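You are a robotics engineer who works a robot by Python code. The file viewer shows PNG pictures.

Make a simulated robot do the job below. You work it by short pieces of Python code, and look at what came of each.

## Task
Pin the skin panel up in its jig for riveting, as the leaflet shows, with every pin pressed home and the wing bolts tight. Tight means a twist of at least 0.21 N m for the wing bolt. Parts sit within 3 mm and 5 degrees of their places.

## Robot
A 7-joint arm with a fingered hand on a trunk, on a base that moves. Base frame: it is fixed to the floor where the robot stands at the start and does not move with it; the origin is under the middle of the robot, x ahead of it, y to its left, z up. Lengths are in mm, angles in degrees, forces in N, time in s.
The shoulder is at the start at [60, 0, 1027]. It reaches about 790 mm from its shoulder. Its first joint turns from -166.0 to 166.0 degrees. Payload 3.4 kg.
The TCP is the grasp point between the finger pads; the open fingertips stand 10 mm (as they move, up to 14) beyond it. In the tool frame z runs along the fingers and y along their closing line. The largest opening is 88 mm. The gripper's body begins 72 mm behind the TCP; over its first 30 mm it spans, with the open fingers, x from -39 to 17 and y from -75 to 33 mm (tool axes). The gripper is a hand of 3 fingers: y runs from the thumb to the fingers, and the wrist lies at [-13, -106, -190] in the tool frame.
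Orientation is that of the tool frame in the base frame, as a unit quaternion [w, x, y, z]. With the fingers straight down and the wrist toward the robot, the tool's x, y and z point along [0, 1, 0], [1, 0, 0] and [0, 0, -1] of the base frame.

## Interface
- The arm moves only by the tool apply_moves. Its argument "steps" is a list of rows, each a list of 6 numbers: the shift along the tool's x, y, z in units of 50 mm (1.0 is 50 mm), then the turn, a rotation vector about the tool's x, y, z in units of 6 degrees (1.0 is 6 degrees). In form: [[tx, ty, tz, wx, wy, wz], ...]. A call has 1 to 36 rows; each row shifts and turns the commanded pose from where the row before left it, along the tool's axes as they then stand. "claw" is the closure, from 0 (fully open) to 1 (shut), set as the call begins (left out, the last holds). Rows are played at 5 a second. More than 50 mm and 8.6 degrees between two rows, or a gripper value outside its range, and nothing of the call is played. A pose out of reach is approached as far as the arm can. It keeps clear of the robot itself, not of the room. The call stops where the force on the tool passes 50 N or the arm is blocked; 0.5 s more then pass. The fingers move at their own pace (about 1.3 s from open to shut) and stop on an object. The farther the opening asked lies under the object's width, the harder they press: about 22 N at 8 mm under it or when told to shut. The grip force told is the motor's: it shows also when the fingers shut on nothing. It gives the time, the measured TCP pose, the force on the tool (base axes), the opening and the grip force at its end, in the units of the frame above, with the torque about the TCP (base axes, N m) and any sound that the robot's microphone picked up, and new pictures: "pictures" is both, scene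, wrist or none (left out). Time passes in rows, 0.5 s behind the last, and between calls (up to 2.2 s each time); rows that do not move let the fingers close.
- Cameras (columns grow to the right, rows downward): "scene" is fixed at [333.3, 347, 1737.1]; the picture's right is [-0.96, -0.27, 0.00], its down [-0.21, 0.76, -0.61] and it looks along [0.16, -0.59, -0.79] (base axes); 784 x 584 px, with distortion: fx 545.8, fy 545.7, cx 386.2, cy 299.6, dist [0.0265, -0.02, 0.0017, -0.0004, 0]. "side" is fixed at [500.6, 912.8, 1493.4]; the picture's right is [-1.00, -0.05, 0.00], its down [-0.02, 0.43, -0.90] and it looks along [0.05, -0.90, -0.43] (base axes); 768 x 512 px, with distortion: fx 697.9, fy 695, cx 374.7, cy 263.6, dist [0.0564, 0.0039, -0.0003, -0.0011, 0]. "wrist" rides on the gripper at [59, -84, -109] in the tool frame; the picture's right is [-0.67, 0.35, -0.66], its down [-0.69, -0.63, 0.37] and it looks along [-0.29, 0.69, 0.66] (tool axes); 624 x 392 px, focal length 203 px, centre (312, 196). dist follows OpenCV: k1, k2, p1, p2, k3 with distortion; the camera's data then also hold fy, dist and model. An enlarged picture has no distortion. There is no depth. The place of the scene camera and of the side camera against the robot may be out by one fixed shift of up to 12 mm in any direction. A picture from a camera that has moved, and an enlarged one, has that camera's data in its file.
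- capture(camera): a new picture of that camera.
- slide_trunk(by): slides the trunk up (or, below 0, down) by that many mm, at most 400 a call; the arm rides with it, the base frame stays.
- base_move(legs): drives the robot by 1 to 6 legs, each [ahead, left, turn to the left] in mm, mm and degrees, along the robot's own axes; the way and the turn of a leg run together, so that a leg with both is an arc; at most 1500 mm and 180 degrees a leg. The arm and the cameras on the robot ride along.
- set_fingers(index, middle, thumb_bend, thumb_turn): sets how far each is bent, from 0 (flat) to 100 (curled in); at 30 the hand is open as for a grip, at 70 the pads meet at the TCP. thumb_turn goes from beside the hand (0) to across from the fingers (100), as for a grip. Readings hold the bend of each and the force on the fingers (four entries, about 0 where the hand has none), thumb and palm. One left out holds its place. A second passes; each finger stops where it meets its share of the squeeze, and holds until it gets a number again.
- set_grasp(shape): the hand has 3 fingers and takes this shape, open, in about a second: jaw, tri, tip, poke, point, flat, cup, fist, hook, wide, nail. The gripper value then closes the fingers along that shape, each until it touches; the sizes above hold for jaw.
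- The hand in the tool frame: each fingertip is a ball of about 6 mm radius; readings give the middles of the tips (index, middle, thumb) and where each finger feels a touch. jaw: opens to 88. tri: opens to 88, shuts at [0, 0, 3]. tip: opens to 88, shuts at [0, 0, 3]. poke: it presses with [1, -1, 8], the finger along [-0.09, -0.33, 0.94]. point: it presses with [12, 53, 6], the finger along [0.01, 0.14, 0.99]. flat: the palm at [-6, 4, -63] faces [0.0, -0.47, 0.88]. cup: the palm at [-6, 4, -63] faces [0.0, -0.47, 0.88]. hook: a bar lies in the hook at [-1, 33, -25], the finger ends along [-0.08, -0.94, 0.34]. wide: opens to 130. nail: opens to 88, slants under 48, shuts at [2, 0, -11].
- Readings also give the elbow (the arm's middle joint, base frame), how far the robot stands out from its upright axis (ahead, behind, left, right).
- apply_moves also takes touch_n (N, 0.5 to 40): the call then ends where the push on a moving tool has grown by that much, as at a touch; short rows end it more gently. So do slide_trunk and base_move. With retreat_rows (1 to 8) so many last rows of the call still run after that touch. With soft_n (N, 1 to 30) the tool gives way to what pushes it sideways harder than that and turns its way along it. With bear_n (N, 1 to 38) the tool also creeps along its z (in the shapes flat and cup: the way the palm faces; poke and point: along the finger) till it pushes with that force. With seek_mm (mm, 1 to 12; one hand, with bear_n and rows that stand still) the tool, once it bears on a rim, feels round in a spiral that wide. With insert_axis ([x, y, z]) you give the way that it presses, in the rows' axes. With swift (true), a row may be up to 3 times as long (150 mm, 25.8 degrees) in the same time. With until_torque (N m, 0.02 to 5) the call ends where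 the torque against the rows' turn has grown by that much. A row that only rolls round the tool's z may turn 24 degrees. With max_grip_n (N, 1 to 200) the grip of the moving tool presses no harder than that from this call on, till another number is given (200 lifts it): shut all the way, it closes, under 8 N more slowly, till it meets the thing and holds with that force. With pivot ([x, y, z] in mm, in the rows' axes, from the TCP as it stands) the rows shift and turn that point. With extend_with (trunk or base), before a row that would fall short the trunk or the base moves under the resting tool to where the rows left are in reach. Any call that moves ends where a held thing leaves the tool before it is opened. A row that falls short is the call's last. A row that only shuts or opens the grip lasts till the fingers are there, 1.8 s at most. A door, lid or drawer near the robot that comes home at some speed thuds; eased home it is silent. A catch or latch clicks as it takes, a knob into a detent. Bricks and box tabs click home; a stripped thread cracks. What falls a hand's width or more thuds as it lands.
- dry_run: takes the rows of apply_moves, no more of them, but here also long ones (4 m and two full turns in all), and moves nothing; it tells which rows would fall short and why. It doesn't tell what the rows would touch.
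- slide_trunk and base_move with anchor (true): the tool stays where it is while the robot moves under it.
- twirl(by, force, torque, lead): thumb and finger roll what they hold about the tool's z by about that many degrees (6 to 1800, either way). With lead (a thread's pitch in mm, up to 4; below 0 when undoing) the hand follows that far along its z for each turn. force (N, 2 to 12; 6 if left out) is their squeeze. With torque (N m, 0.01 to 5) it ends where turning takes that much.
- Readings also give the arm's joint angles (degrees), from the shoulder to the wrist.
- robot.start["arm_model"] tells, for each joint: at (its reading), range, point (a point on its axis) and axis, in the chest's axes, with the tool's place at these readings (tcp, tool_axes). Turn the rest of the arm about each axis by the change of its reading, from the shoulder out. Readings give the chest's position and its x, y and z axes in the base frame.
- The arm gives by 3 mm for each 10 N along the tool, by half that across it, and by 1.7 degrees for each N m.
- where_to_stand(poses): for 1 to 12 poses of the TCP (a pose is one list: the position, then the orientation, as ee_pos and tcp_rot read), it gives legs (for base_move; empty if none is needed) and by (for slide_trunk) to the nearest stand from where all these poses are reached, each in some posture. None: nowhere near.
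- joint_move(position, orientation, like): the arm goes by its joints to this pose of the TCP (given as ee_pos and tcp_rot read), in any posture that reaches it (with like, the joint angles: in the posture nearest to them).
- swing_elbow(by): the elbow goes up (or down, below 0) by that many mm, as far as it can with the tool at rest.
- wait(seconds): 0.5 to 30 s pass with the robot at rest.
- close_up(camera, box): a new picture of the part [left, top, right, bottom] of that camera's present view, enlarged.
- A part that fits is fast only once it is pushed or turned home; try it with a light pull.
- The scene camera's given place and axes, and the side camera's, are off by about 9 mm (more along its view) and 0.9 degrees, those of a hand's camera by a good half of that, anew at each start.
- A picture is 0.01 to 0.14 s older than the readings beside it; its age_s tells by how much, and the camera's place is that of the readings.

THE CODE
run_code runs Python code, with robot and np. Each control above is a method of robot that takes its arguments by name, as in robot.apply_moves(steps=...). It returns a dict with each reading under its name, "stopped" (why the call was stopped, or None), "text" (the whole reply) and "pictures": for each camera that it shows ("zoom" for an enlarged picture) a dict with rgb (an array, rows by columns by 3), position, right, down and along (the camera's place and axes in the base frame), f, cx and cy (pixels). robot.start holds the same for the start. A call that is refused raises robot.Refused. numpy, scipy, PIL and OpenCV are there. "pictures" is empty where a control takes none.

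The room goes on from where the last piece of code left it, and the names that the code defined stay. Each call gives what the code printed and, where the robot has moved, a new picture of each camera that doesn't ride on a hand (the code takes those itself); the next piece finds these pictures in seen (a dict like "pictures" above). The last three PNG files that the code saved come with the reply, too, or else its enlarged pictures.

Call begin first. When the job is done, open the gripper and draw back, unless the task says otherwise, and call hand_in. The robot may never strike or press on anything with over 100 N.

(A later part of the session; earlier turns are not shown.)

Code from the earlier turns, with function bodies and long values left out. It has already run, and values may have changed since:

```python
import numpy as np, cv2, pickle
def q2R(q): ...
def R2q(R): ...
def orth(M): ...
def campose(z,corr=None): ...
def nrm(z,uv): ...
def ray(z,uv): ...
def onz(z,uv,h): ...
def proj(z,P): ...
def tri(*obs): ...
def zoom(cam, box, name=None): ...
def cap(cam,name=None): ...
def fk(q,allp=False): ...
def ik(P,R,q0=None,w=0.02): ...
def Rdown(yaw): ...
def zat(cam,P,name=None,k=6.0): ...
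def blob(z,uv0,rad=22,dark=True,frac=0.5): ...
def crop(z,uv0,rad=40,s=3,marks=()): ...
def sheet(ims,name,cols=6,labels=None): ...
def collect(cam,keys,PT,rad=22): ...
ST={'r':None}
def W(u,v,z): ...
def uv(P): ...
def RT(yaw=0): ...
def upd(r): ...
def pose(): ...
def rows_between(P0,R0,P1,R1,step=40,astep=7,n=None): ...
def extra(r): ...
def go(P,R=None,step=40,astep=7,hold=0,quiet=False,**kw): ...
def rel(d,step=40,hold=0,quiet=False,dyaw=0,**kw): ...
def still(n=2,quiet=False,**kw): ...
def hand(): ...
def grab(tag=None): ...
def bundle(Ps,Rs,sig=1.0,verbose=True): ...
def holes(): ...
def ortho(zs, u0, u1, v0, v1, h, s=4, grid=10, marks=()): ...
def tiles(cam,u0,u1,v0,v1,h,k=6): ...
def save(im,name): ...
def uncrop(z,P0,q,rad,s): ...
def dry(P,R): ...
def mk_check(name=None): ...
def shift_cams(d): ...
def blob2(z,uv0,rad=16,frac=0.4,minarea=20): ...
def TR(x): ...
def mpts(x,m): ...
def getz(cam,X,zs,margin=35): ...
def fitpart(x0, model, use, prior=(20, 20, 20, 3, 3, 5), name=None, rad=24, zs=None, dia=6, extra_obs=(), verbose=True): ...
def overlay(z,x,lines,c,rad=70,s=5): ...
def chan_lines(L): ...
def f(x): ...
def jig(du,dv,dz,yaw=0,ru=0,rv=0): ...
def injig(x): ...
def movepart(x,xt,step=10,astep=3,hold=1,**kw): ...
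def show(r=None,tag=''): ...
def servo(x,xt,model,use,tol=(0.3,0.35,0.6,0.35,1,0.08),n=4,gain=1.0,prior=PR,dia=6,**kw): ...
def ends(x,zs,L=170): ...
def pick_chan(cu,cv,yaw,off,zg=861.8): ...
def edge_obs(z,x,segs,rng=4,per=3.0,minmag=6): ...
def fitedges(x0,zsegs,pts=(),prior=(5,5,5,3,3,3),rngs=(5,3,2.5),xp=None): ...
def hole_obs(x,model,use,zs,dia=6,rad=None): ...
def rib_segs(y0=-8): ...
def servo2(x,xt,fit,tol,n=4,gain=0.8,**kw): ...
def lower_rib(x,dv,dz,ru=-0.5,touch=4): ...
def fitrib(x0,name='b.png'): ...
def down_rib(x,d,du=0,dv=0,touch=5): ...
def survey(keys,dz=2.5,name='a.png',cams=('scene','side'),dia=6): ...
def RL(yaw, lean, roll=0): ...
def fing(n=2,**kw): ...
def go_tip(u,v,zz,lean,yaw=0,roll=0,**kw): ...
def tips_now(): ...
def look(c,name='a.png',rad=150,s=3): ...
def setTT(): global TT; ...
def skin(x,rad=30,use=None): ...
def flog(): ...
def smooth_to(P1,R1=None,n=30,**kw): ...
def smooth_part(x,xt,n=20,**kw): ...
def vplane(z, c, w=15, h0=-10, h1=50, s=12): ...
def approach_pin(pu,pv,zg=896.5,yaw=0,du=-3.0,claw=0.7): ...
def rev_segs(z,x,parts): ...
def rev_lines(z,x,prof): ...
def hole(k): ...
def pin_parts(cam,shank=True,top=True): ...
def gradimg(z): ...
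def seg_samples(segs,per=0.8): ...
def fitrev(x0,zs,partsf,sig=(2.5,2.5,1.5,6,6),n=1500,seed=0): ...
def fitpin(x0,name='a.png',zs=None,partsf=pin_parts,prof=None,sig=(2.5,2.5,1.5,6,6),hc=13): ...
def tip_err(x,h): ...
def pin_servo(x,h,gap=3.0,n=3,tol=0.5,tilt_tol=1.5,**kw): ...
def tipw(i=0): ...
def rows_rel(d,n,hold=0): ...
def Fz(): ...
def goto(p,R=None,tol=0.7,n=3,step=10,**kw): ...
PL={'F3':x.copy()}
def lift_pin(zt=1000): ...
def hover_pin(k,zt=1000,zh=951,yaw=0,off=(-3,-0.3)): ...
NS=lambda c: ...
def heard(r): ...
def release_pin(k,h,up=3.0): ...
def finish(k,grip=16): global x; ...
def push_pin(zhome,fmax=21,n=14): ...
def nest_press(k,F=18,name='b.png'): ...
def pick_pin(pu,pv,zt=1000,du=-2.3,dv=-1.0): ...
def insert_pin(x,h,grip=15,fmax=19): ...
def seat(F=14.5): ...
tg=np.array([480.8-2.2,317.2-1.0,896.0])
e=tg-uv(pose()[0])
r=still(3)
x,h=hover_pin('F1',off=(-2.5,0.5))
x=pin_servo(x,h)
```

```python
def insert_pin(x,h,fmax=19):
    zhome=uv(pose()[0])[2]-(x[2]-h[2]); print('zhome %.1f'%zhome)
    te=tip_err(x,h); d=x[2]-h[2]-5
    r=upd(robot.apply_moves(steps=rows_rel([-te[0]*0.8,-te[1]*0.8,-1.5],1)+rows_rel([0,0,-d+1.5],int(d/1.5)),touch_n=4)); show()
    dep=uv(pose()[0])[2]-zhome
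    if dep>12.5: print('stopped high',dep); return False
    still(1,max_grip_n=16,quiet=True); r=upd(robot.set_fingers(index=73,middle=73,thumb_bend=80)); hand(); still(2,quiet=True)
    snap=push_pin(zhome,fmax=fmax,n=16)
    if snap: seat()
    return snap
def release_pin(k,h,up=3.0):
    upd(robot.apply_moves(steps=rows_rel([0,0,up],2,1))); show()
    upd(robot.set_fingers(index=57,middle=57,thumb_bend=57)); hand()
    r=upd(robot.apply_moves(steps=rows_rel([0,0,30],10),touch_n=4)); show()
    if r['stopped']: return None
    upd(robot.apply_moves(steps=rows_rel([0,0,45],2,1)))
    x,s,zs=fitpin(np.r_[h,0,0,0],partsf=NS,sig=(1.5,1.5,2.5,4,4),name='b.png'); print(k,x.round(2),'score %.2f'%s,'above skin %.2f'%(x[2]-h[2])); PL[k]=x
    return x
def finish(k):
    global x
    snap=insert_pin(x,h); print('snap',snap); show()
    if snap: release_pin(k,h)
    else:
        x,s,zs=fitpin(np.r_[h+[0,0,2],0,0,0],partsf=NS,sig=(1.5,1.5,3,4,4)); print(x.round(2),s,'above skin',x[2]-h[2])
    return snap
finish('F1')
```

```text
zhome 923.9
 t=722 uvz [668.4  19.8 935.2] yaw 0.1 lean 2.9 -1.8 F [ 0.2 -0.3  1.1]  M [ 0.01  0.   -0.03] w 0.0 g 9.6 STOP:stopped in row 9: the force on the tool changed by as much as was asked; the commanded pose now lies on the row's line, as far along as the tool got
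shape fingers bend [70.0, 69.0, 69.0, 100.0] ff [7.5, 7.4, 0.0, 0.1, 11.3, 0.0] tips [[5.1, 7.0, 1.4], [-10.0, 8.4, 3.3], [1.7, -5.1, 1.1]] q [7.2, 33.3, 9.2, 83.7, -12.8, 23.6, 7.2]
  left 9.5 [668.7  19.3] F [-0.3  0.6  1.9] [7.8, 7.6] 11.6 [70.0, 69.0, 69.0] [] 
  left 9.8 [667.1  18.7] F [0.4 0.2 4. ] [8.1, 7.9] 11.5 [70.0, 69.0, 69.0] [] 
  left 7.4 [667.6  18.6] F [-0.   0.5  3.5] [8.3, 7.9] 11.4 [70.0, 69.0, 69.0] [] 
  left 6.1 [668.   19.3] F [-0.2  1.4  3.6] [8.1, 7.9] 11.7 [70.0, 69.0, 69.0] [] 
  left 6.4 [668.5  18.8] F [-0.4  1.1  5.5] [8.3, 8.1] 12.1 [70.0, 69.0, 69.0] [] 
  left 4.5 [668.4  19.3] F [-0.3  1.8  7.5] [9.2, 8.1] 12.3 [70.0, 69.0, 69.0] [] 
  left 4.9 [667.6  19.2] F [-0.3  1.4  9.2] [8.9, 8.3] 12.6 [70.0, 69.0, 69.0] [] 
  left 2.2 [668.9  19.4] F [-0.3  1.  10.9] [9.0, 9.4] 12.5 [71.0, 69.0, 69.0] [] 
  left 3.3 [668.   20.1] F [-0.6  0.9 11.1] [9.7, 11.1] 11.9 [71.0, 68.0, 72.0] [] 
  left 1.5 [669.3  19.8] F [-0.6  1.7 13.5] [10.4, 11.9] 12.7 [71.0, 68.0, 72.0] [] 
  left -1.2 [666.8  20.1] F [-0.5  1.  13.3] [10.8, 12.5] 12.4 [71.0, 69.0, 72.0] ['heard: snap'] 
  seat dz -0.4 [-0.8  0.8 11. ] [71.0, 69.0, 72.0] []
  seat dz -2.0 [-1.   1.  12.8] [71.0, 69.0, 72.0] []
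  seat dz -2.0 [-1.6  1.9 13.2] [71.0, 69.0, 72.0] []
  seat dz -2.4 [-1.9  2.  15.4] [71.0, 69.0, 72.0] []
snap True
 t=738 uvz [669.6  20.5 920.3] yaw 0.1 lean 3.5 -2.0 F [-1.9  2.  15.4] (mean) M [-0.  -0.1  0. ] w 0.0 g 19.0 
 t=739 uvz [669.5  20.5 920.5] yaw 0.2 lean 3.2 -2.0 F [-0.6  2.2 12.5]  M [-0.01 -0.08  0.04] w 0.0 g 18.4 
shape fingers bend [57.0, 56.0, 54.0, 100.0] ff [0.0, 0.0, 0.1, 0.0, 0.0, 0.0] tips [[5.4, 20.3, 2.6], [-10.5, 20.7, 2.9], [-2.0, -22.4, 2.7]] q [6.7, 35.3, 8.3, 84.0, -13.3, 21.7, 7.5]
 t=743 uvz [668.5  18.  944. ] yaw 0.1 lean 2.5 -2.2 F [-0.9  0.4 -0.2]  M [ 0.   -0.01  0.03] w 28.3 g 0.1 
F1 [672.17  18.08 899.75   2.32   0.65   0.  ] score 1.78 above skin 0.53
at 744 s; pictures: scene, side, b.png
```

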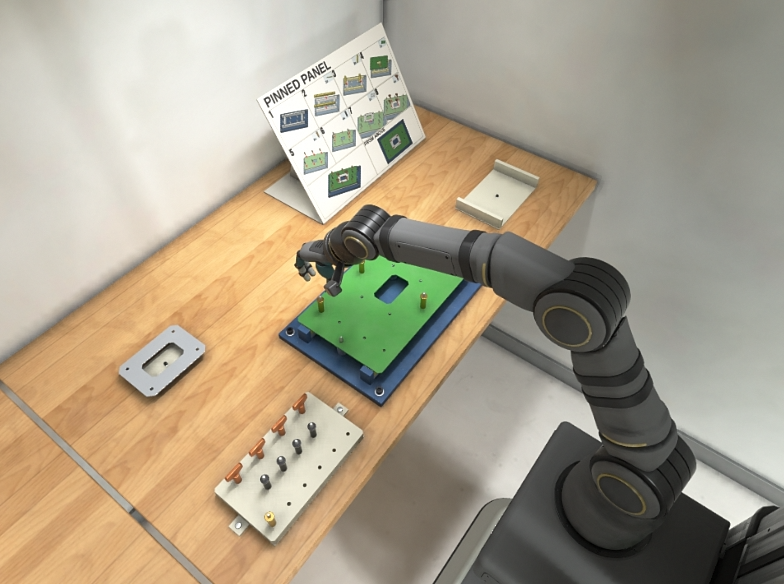

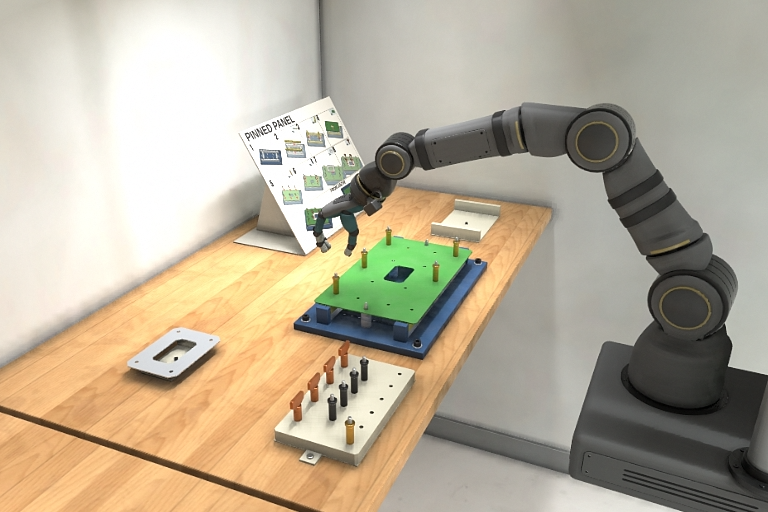

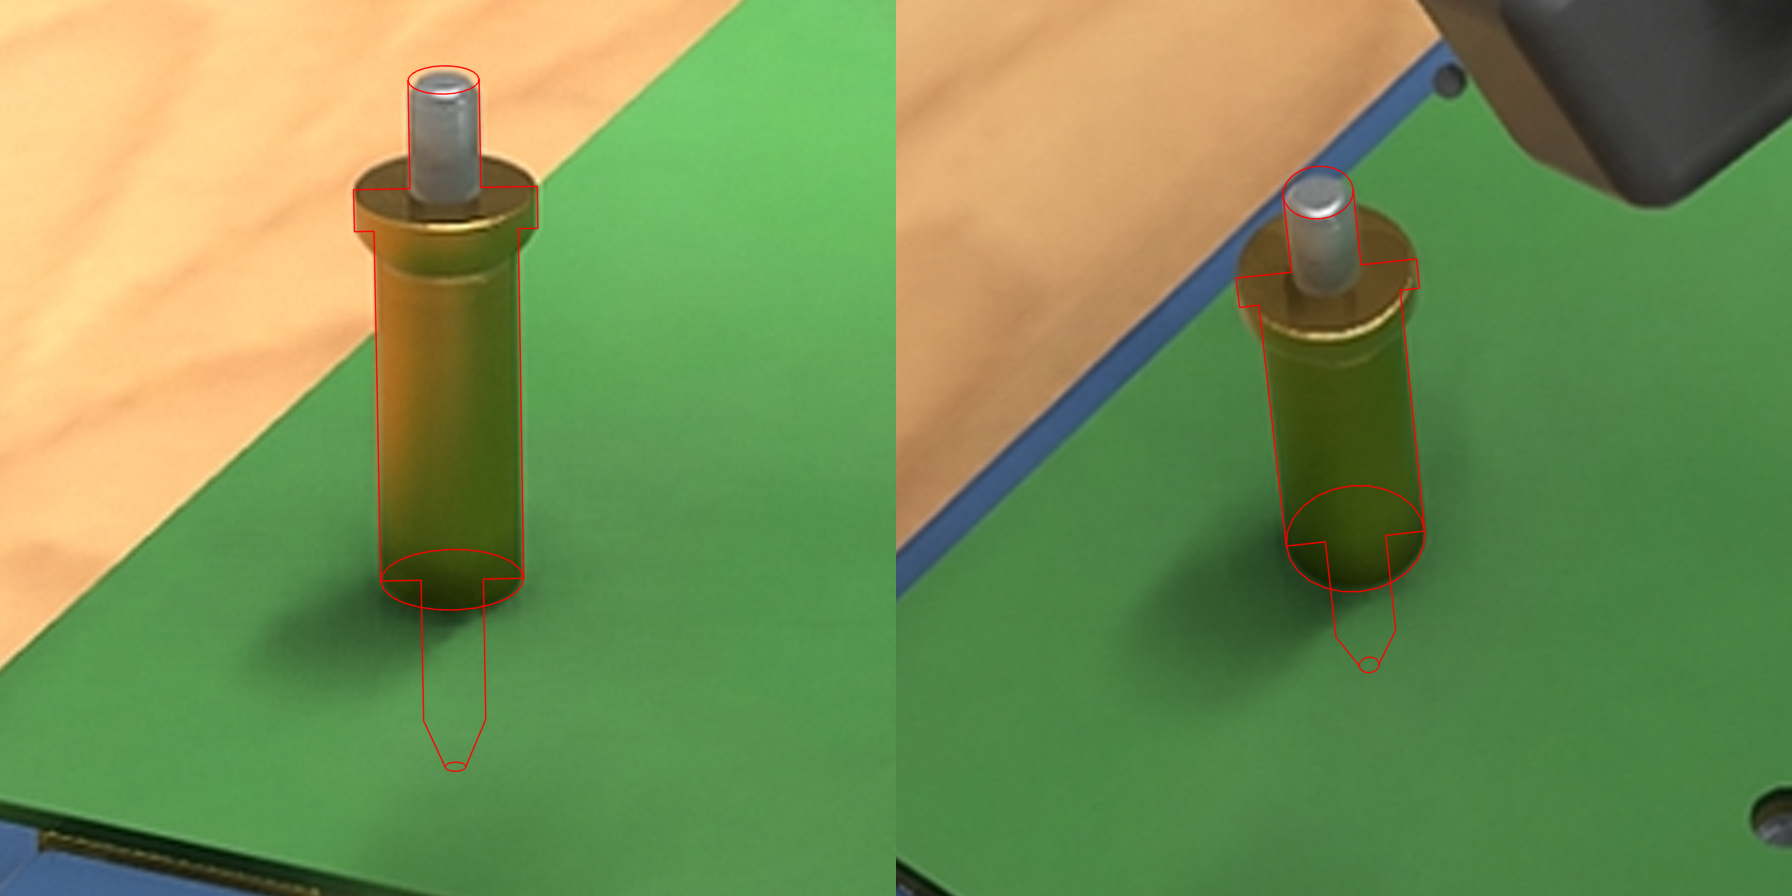

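```python
def pick_pin(pu,pv,zt=1000,du=-2.3,dv=0.5):
    P=uv(pose()[0])
    if P[2]<zt-8: go(W(P[0],P[1],zt),quiet=True)
    x,s,_=fitpin(np.array([pu,pv,870,0,0,0]),name=None,partsf=NS,sig=(1.0,1.0,1,2,2)); c=uv(mpts(x,[0,0,22])); print('rack pin',x.round(2),'score %.2f'%s,c.round(2))
    if np.hypot(c[0]-pu,c[1]-pv)<1.2: pu,pv=(c[0]+pu)/2,(c[1]+pv)/2
    upd(robot.set_fingers(index=58,middle=58,thumb_bend=57,thumb_turn=100))
    tg=np.array([pu+du,pv+dv,896.0])
    go(W(tg[0],tg[1],zt),RT(0),quiet=True,max_grip_n=10)
    go(W(tg[0],tg[1],945),RT(0),quiet=True)
    go(W(tg[0],tg[1],925),RT(0),step=10,hold=1,quiet=True)
    r=go(W(tg[0],tg[1],899),RT(0),step=4,touch_n=3,quiet=True)
    if r['stopped']: show(); return False
    go(W(*tg),RT(0),step=2,hold=2)
    if np.abs(uv(pose()[0])-tg).max()>1.3: rel((tg-uv(pose()[0]))*0.6,hold=2)
    upd(robot.set_fingers(index=66,middle=66,thumb_bend=63))
    upd(robot.set_fingers(index=69,middle=69,thumb_bend=68))
    r=upd(robot.set_fingers(index=71,middle=71,thumb_bend=76)); r=still(2); hand()
    ff=r['finger forces']; b=r['bend']
    if min(ff[0],ff[1])<1.0 or ff[4]<3 or abs(b[0]-b[1])>2.5: print('uneven grip'); return False
    lift_pin(zt); return True
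if pick_pin(481.0,353.2):
    x,h=hover_pin('N1',off=(-2.5,0.5))
    x=pin_servo(x,h,tol=0.7)
```

```text
rack pin [480.69 353.22 870.34   0.01  -0.35   0.  ] score 2.09 [480.56 353.22 892.34]
 t=753 uvz [478.7 354.4 894.9] yaw 0.0 lean -0.1 -0.1 F [-0.5  0.2 -0.2] (mean) M [0.01 0.01 0.  ] w 27.3 g 0.1 
 t=758 uvz [479.1 354.3 894.6] yaw -0.1 lean -0.1 -0.1 F [-0.2 -0.4 -0.2] (mean) M [-0.01  0.04 -0.02] w 0.0 g 9.2 
shape fingers bend [68.0, 68.0, 69.0, 100.0] ff [3.8, 7.5, 0.0, 0.0, 7.1, 0.0] tips [[5.1, 8.2, 3.5], [-10.2, 8.4, 2.2], [1.8, -6.5, 2.1]] q [-44.9, 28.9, 5.1, 96.8, -50.4, 39.2, 84.2]
 t=760 uvz [ 479.7  356.8 1000.4] yaw -0.1 lean 0.0 -0.2 F [ 0.3  1.  -0.1]  M [-0.01  0.04 -0.04] w 0.0 g 8.9 
shape fingers bend [67.0, 68.0, 69.0, 100.0] ff [3.8, 6.9, 0.1, 0.0, 6.9, 0.1] tips [[5.1, 8.2, 3.5], [-10.2, 8.4, 2.2], [1.8, -6.5, 2.1]] q [-41.4, 21.0, 9.5, 88.0, -39.9, 52.1, 68.8]
 t=765 uvz [520.3  20.2 947.7] yaw 0.0 lean -0.0 0.2 F [ 0.2  0.3 -0.2] (mean) M [-0.02  0.02  0.  ] w 0.0 g 9.1 
pin [521.51  19.14 923.18   1.14   5.33   0.  ] score 1.60 tip err [-1.85  1.78  8.35]
shape fingers bend [67.0, 68.0, 69.0, 100.0] ff [4.0, 7.5, 0.0, 0.0, 6.9, 0.1] tips [[5.1, 8.2, 3.5], [-10.2, 8.4, 2.2], [2.2, -5.2, 1.7]] q [-10.4, 3.6, -12.7, 120.9, 8.2, 19.0, -9.6]
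tip err [-0.01  0.05  2.9 ] tilt [0.2 0.5] score 1.61
at 766 s; pictures: scene, side, a.png
```

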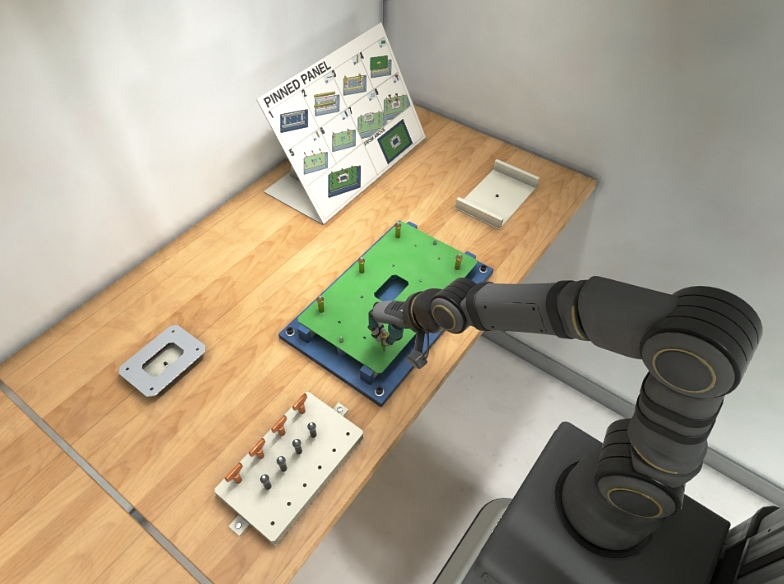

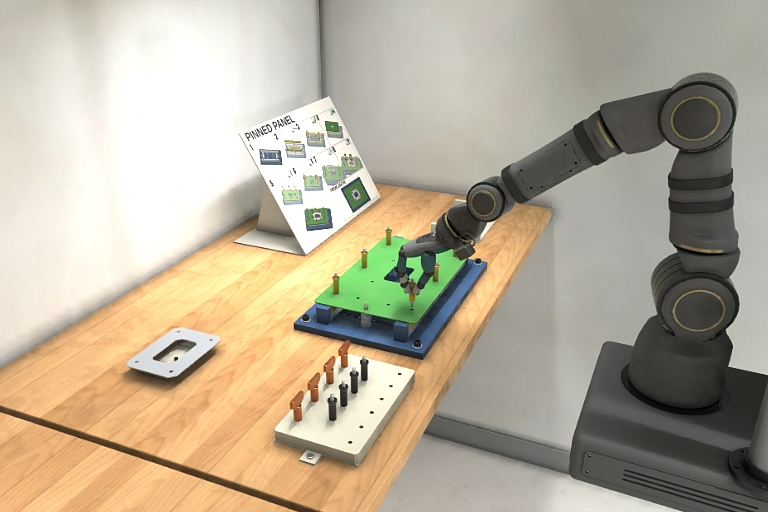

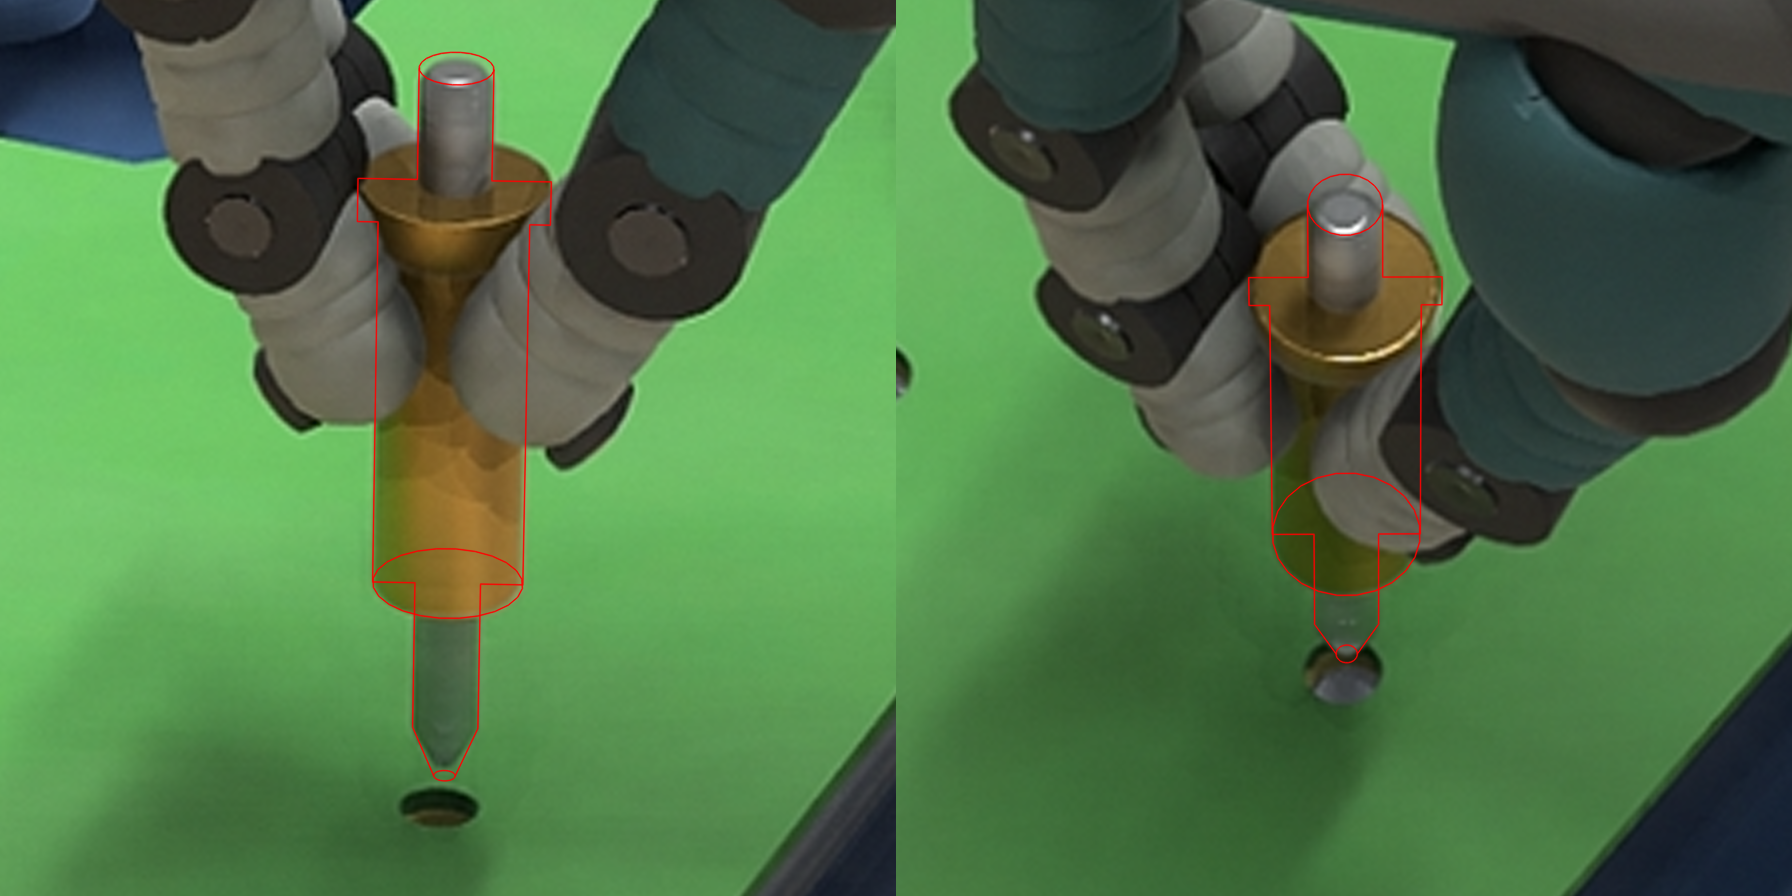

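```python
finish('N1')
```

```text
zhome 924.8
 t=768 uvz [518.   19.3 932.3] yaw 0.0 lean 5.1 -1.0 F [-0.7 -0.1 -0.7]  M [ 0.03 -0.01  0.02] w 0.0 g 9.9 STOP:stopped in row 10: the force on the tool changed by as much as was asked; the commanded pose now lies on the row's line, as far along as the tool got
shape fingers bend [70.0, 63.0, 73.0, 100.0] ff [0.1, 8.5, 0.0, 0.1, 10.9, 0.0] tips [[5.6, 6.1, 3.3], [-10.1, 12.2, 5.3], [2.8, 0.1, -0.5]] q [-10.1, 3.0, -11.9, 126.9, 10.1, 8.2, -12.2]
  left 8.4 [519.2  18.8] F [-0.  -0.6  1.7] [0.1, 8.5] 10.9 [71.0, 62.0, 73.0] [] 
  left 6.9 [519.4  20. ] F [ 0.8 -1.   4. ] [0.0, 8.8] 11.4 [71.0, 61.0, 74.0] [] 
  left 5.7 [519.  18.] F [ 0.3 -1.1  6.4] [0.0, 8.9] 11.8 [71.0, 61.0, 74.0] [] 
  left 4.8 [519.2  20.5] F [ 0.4 -0.4  6.6] [0.0, 8.8] 12.3 [71.0, 60.0, 74.0] [] 
  left 3.1 [518.   18.8] F [-0.2 -1.2  7.5] [0.1, 9.1] 13.0 [71.0, 60.0, 74.0] [] 
  left 3.6 [518.8  18.3] F [-0.8  0.7  9.3] [0.0, 8.8] 13.9 [71.0, 60.0, 74.0] [] 
  left 1.5 [517.9  19.1] F [-1.2  0.7 11.2] [0.1, 8.8] 14.9 [71.0, 60.0, 75.0] [] 
  left 0.7 [518.3  19.9] F [-2.7 -0.4  9.5] [0.0, 3.5] 10.8 [71.0, 60.0, 74.0] [] stopped in row 4: the held thing left the tool; the commanded pose is now the measured one
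snap False
 t=779 uvz [518.3  19.9 925.5] yaw 0.1 lean 5.7 -1.2 F [-2.7 -0.4  9.5] (mean) M [ 0.01 -0.04 -0.04] w 0.0 g 7.2 STOP:stopped in row 4: the held thing left the tool; the commanded pose is now the measured one
[523.03  19.61 904.33  -4.83  -2.85   0.  ] 1.0545238102867087 above skin 5.417111230130445
at 779 s; pictures: scene, side, a.png
```

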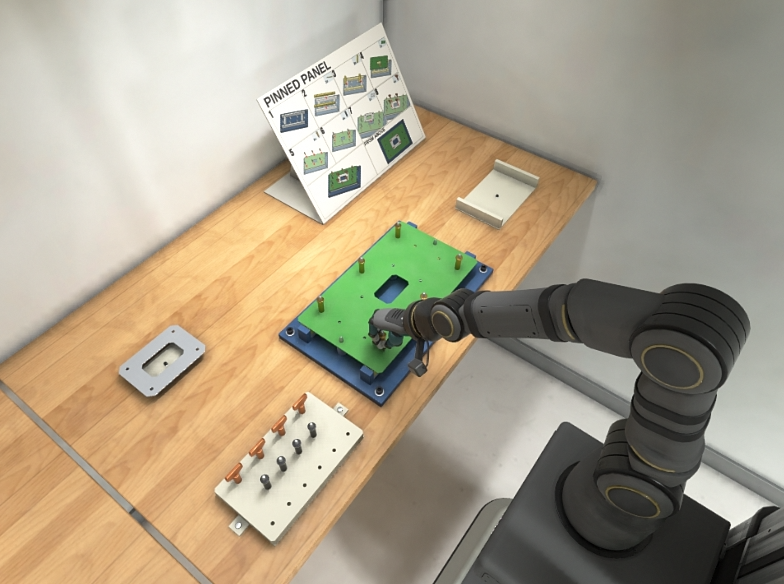

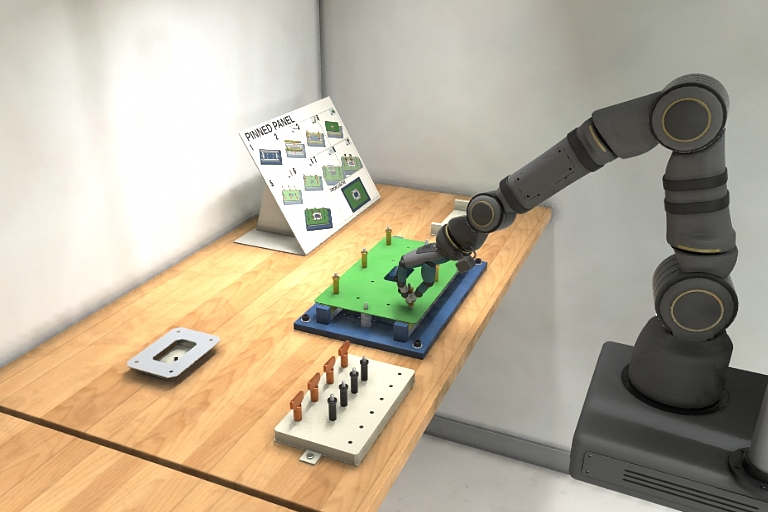

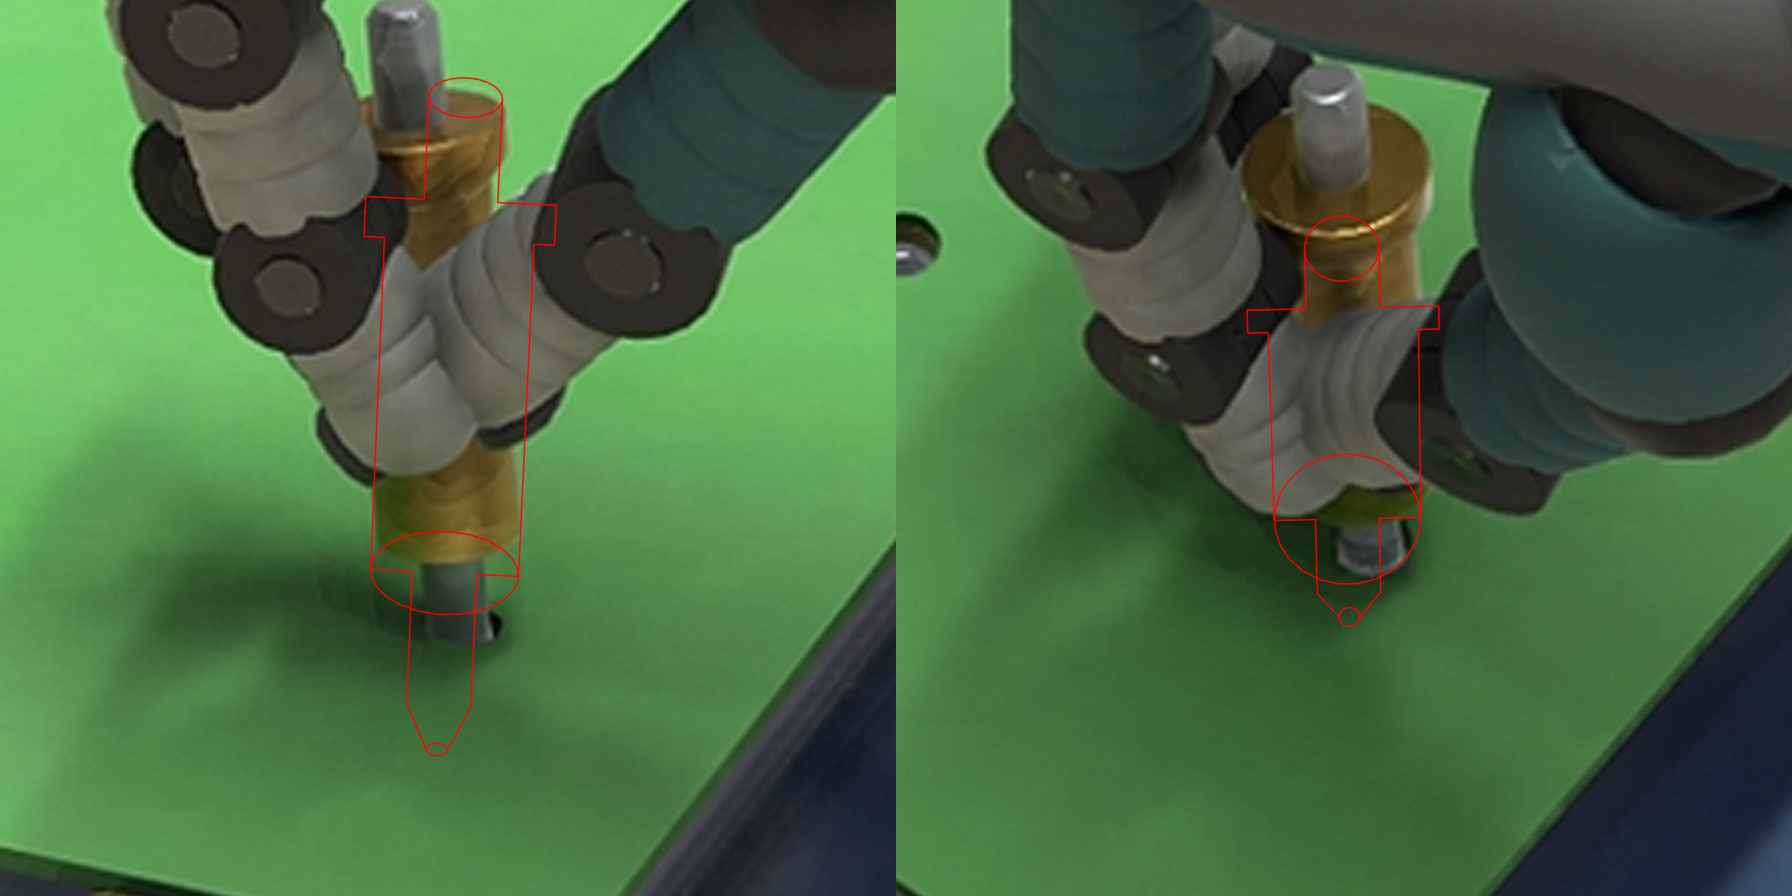

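```python
upd(robot.apply_moves(steps=rows_rel([-1.5,1.5,0.5],2,2))); show(); hand()
upd(robot.set_fingers(index=57,middle=54,thumb_bend=57)); still(2); hand()
x,s,zs=fitpin(np.r_[h+[0,0,7],2,2,0],partsf=NS,sig=(1.5,1.5,3,5,5)); print(x.round(2),s,'above skin',x[2]-h[2])
```

```text
t=780 uvz [516.6  20.2 925.2] yaw 0.1 lean 5.6 -1.1 F [-0.5 -0.5  1.4] (mean) M [-0.04 -0.03 -0.01] w 0.0 g 1.0 STOP:stopped in row 4: the held thing left the tool; the commanded pose is now the measured one
shape fingers bend [71.0, 57.0, 74.0, 100.0] ff [0.0, 2.0, 0.1, 0.0, 0.0, 0.0] tips [[6.5, 6.3, 1.6], [-10.4, 17.4, 7.3], [1.7, 1.2, -2.2]] q [-8.2, 3.6, -10.0, 128.4, 13.9, 5.5, -16.1]
 t=782 uvz [517.   20.  924.9] yaw 0.1 lean 5.6 -1.1 F [-0.2  0.   0.4] (mean) M [-0.02  0.03 -0.01] w 28.7 g 0.2 
shape fingers bend [56.0, 53.0, 57.0, 100.0] ff [0.1, 0.0, 0.1, 0.1, 0.1, 0.0] tips [[5.1, 21.7, 3.4], [-8.9, 24.9, 3.8], [-0.1, -21.4, 3.5]] q [-8.1, 3.7, -9.9, 128.4, 14.1, 5.5, -16.2]
[523.31  16.5  906.02   7.52   7.01   0.  ] 1.6636356100082714 above skin 7.113786081447643
at 782 s; pictures: scene, side, a.png
```

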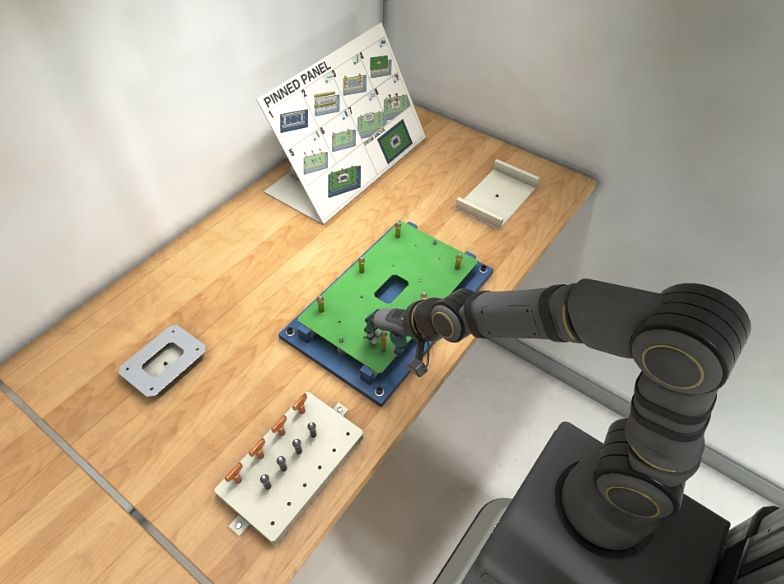

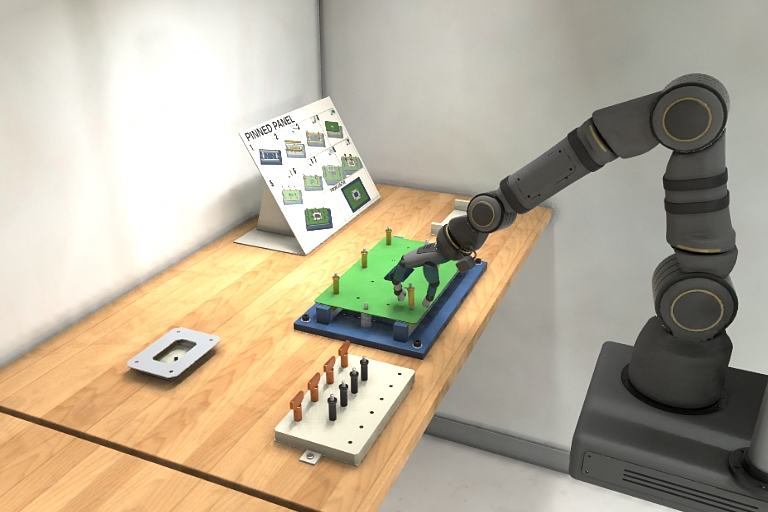

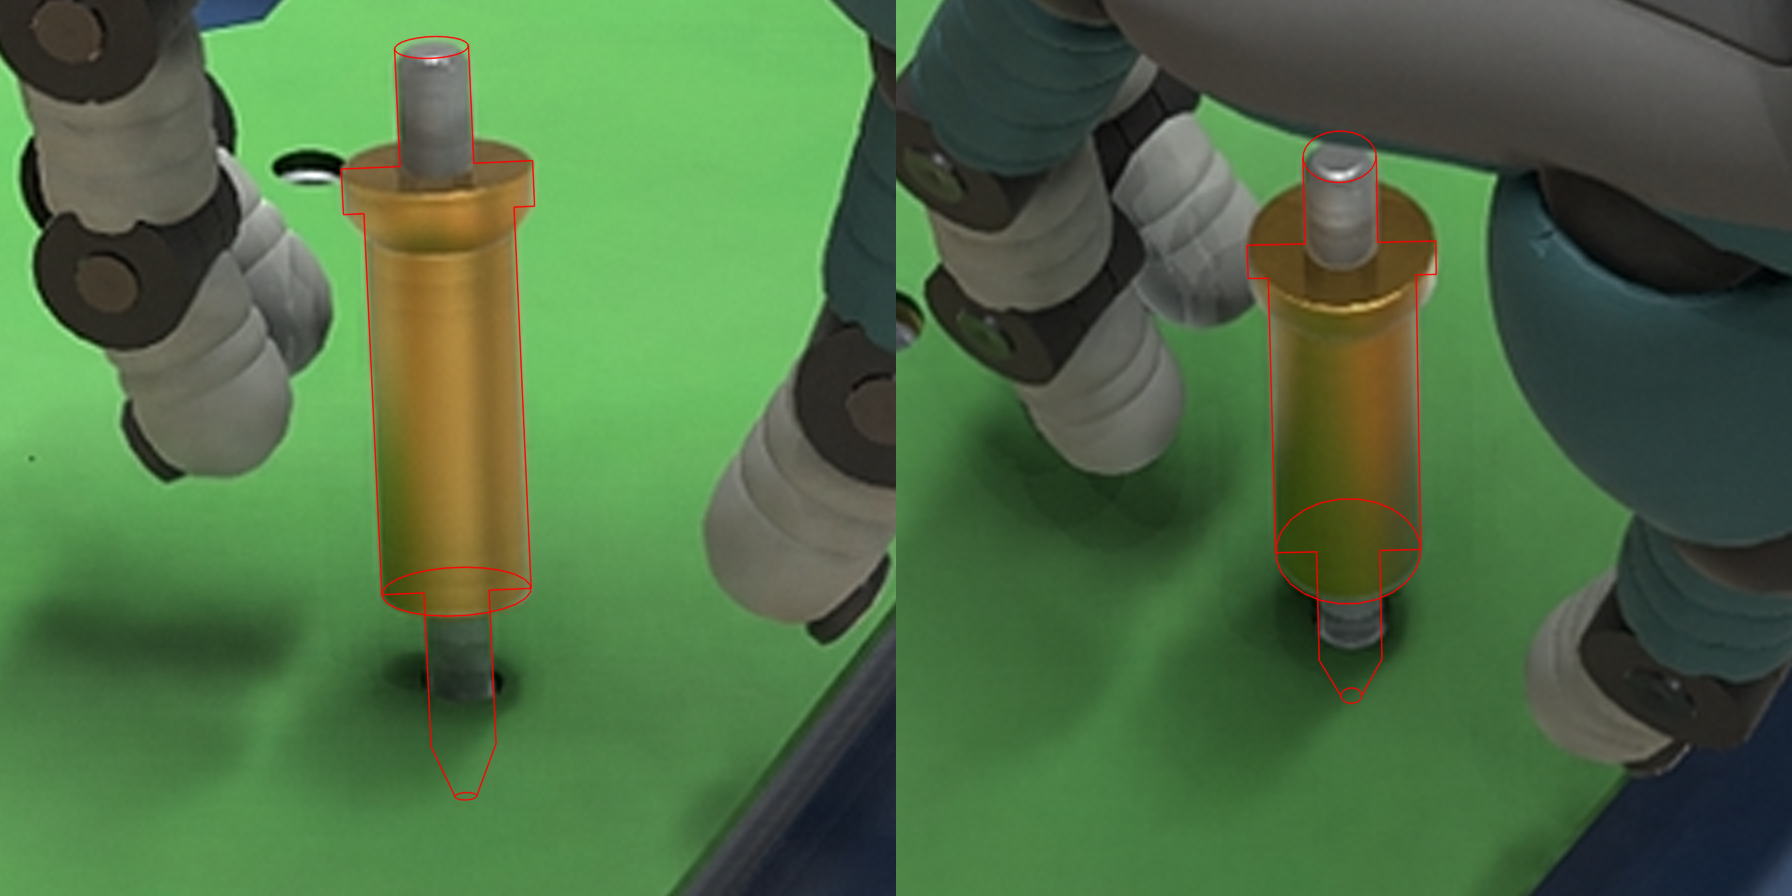

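```python
still(4,claw=0.65,max_grip_n=6); hand()
c=uv(mpts(x,[0,0,23])); print(c,h)
go(W(c[0]-2.3,c[1]-0.6,c[2]+2.5),RT(0),step=3,astep=2,hold=2)
hand()
if ST['r']['shape']=='tri':
    r=still(8,claw=1.0,max_grip_n=6); hand()
    P=uv(pose()[0])
    upd(robot.apply_moves(steps=rows_rel([h[0]-c[0],h[1]-c[1],0],4,2))); show(); hand()
    x,s,zs=fitpin(np.r_[h+[0,0,7],0,0,0],partsf=NS,sig=(1.5,1.5,3,5,5)); print(x.round(2),s,'above skin',x[2]-h[2])
```

```text
t=783 uvz [517.   20.  924.9] yaw 0.1 lean 5.6 -1.1 F [-0.1  0.1 -0.3] (mean) M [-0.03 -0.03 -0.01] w 29.3 g 0.0 
shape tri bend [56.0, 56.0, 57.0, 100.0] ff [0.0, 0.0, 0.0, 0.0, 0.1, 0.1] tips [[7.1, 20.4, 3.8], [-6.8, 21.3, 3.5], [-0.1, -21.4, 3.5]] q [-8.1, 3.7, -9.9, 128.4, 14.1, 5.5, -16.2]
[526.09  13.49 928.65] [521.87  17.69 898.91]
 t=784 uvz [522.6  13.1 932.1] yaw 0.0 lean 0.2 0.0 F [-0.4 -0.1  0.2] (mean) M [-0.01 -0.03 -0.01] w 29.3 g 0.0 
shape tri bend [56.0, 56.0, 57.0, 100.0] ff [0.1, 0.0, 0.0, 0.0, 0.0, 0.0] tips [[7.1, 20.4, 3.8], [-6.8, 21.3, 3.5], [-0.1, -21.4, 3.5]] q [-7.3, 6.2, -11.0, 121.3, 13.4, 16.0, -15.8]
 t=787 uvz [522.5  13.1 931.6] yaw 0.0 lean 0.2 0.0 F [-0.3  0.   0. ] (mean) M [ 0.04  0.05 -0.01] w 2.3 g 4.5 
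shape tri bend [68.0, 69.0, 69.0, 100.0] ff [2.5, 3.6, 0.0, 0.0, 5.2, 0.1] tips [[8.0, 8.1, 3.0], [-5.8, 7.0, 4.3], [-0.4, -9.3, 2.9]] q [-7.3, 6.3, -11.0, 121.4, 13.5, 15.9, -15.8]
 t=788 uvz [520.6  17.1 930.1] yaw 0.0 lean 0.2 0.0 F [ 0.5 -0.1  0.8] (mean) M [-0.04 -0.04 -0.02] w 0.5 g 3.8 
shape tri bend [68.0, 70.0, 70.0, 100.0] ff [2.9, 3.9, 0.1, 0.0, 5.1, 0.0] tips [[7.7, 8.4, 4.7], [-7.9, 5.4, 3.7], [1.5, -8.2, 3.8]] q [-8.2, 5.5, -11.3, 122.3, 12.0, 15.5, -14.0]
[521.93  17.83 906.     1.31   0.51   0.  ] 1.4647075543925487 above skin 7.093331349005325
at 788 s; pictures: scene, side, a.png
```

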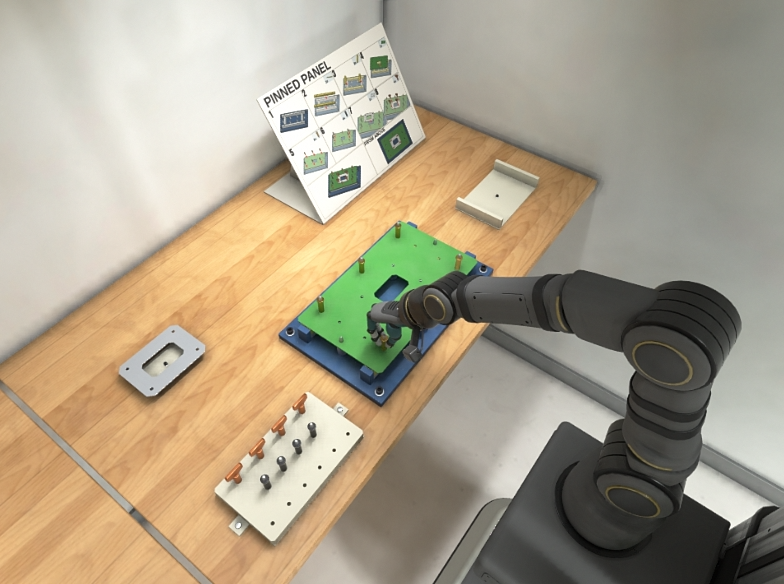

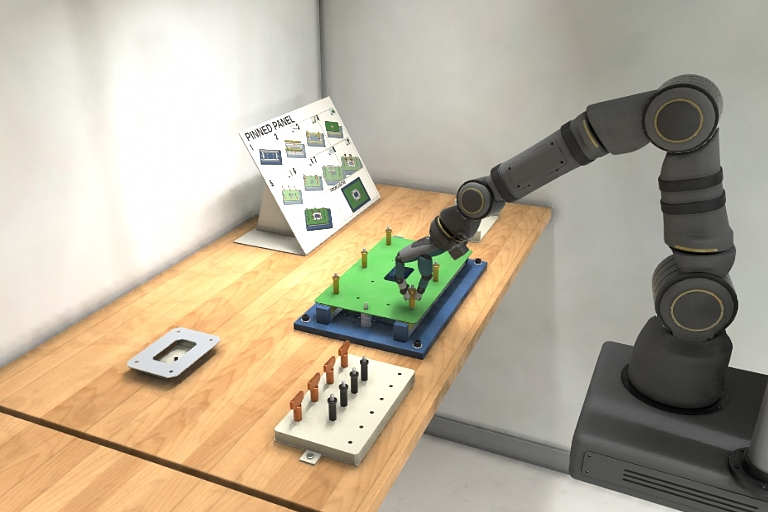

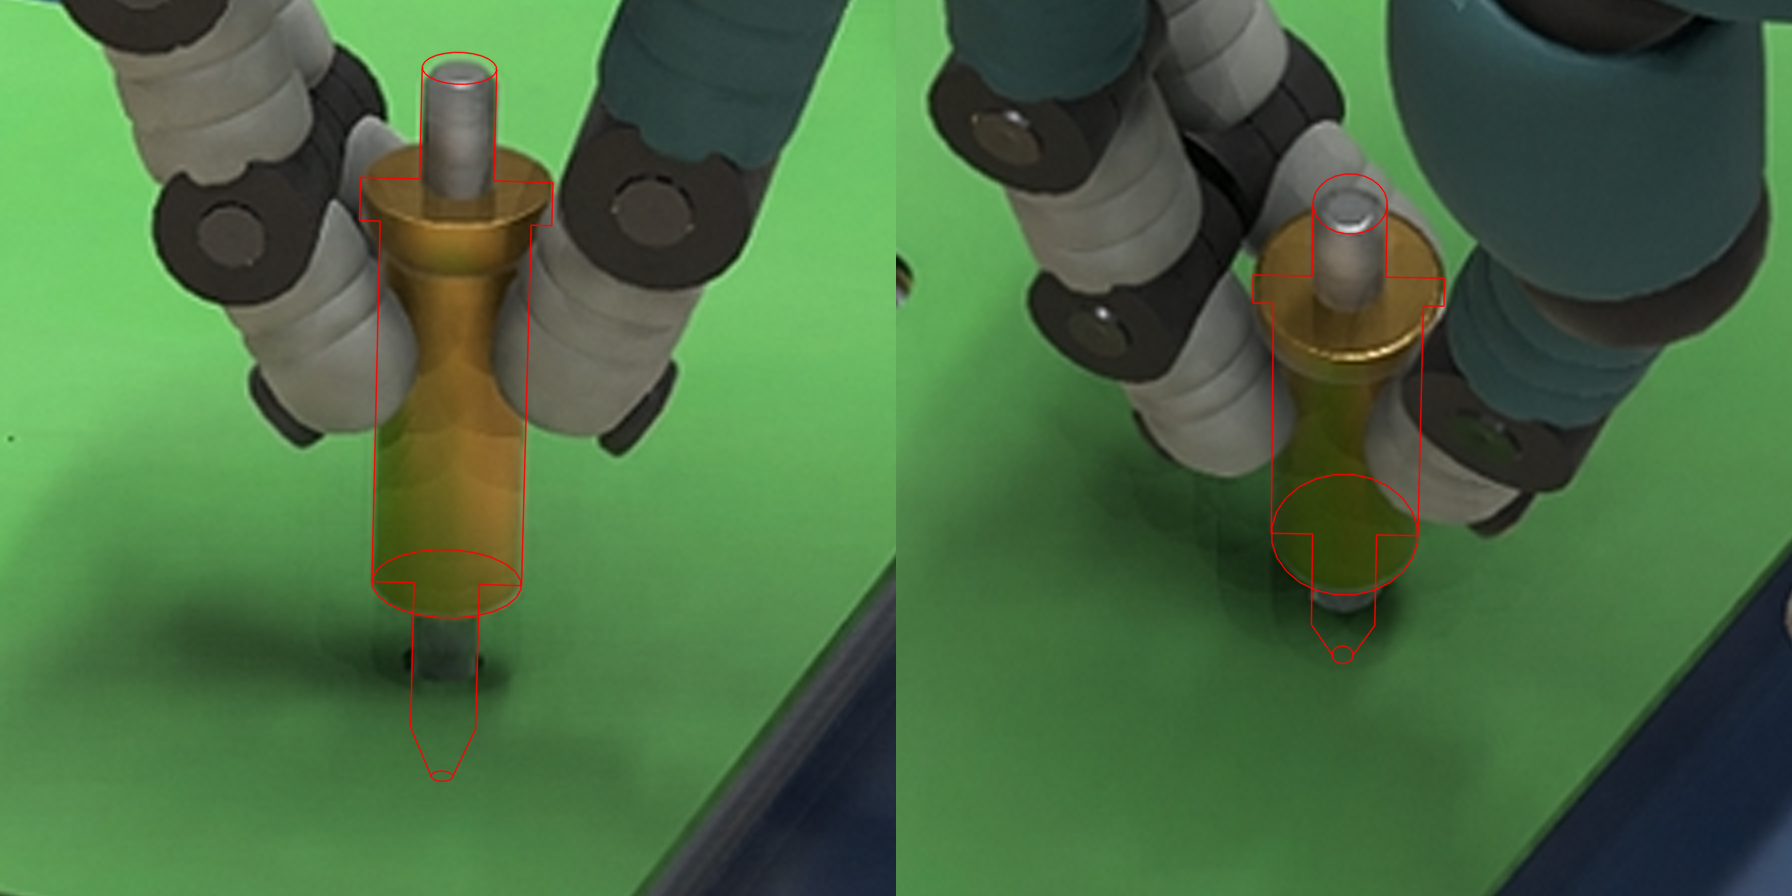

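```python
def release_pin(k,h,up=3.0):
    upd(robot.apply_moves(steps=rows_rel([0,0,up],2,1))); show()
    still(5,claw=0.68,quiet=True); hand()
    r=upd(robot.apply_moves(steps=rows_rel([0,0,30],10),touch_n=4)); show()
    if r['stopped']: return None
    upd(robot.apply_moves(steps=rows_rel([0,0,45],2,1)))
    x,s,zs=fitpin(np.r_[h,0,0,0],partsf=NS,sig=(1.5,1.5,2.5,4,4),name='b.png'); print(k,x.round(2),'score %.2f'%s,'above skin %.2f'%(x[2]-h[2])); PL[k]=x
    return x
zhome=uv(pose()[0])[2]-(x[2]-h[2])
still(3,claw=1.0,max_grip_n=10); hand()
still(3,claw=1.0,max_grip_n=15); hand()
snap=push_pin(zhome); print(snap)
if snap: seat(); release_pin('N1',h)
else:
    x,s,zs=fitpin(np.r_[h+[0,0,3],0,0,0],partsf=NS,sig=(1.5,1.5,3,4,4)); print(x.round(2),s,'above skin',x[2]-h[2])
```

```text
t=789 uvz [520.6  16.9 930.2] yaw 0.0 lean 0.2 0.0 F [ 0.9 -0.7  1. ] (mean) M [-0.08 -0.02  0.  ] w 0.0 g 7.2 
shape tri bend [68.0, 69.0, 70.0, 100.0] ff [5.4, 6.9, 0.1, 0.1, 7.1, 0.1] tips [[7.2, 8.1, 4.2], [-6.9, 5.5, 4.5], [1.5, -8.2, 3.8]] q [-8.2, 5.5, -11.3, 122.3, 11.9, 15.5, -13.9]
 t=790 uvz [520.6  17.1 929.8] yaw 0.0 lean 0.2 0.0 F [ 0.8 -1.   0.6] (mean) M [-0.06 -0.    0.01] w 0.6 g 10.5 
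shape tri bend [68.0, 70.0, 69.0, 100.0] ff [8.7, 10.7, 0.0, 0.1, 9.7, 0.0] tips [[7.4, 7.9, 4.4], [-7.9, 6.0, 4.3], [0.4, -6.7, 3.2]] q [-8.2, 5.5, -11.3, 122.3, 11.9, 15.5, -14.0]
  left 7.1 [519.5  15.6] F [ 0.3 -0.8  3.6] [7.6, 7.9] 13.2 [69.0, 70.0, 70.0] [] 
  left 6.7 [519.6  16.1] F [ 0.5 -0.6  4.1] [9.3, 9.6] 14.1 [69.0, 70.0, 70.0] [] 
  left 4.5 [519.3  16.3] F [-2.1  0.4  4. ] [8.5, 5.5] 12.2 [70.0, 72.0, 71.0] [] 
  left 4.0 [518.8  16.3] F [-3.7  0.4  6. ] [8.8, 5.7] 12.4 [70.0, 73.0, 71.0] [] 
  left 3.3 [517.   17.3] F [-3.4  0.8  6.5] [8.3, 6.2] 12.5 [71.0, 73.0, 71.0] [] 
  left 2.8 [517.3  17.4] F [-4.4  0.3  9.2] [8.5, 6.6] 13.8 [71.0, 73.0, 71.0] [] 
  left 0.7 [516.4  15.8] F [-3.5 -0.1 10.4] [12.7, 11.6] 13.4 [71.0, 73.0, 71.0] [] 
  left 0.3 [516.6  16.1] F [-5.7  1.9 13.8] [24.4, 21.9] 13.7 [71.0, 72.0, 72.0] [] 
False
[523.2   17.45 904.38   1.84   5.66   0.  ] 1.2094872114615685 above skin 5.473686930026361
at 797 s; pictures: scene, side, a.png
```

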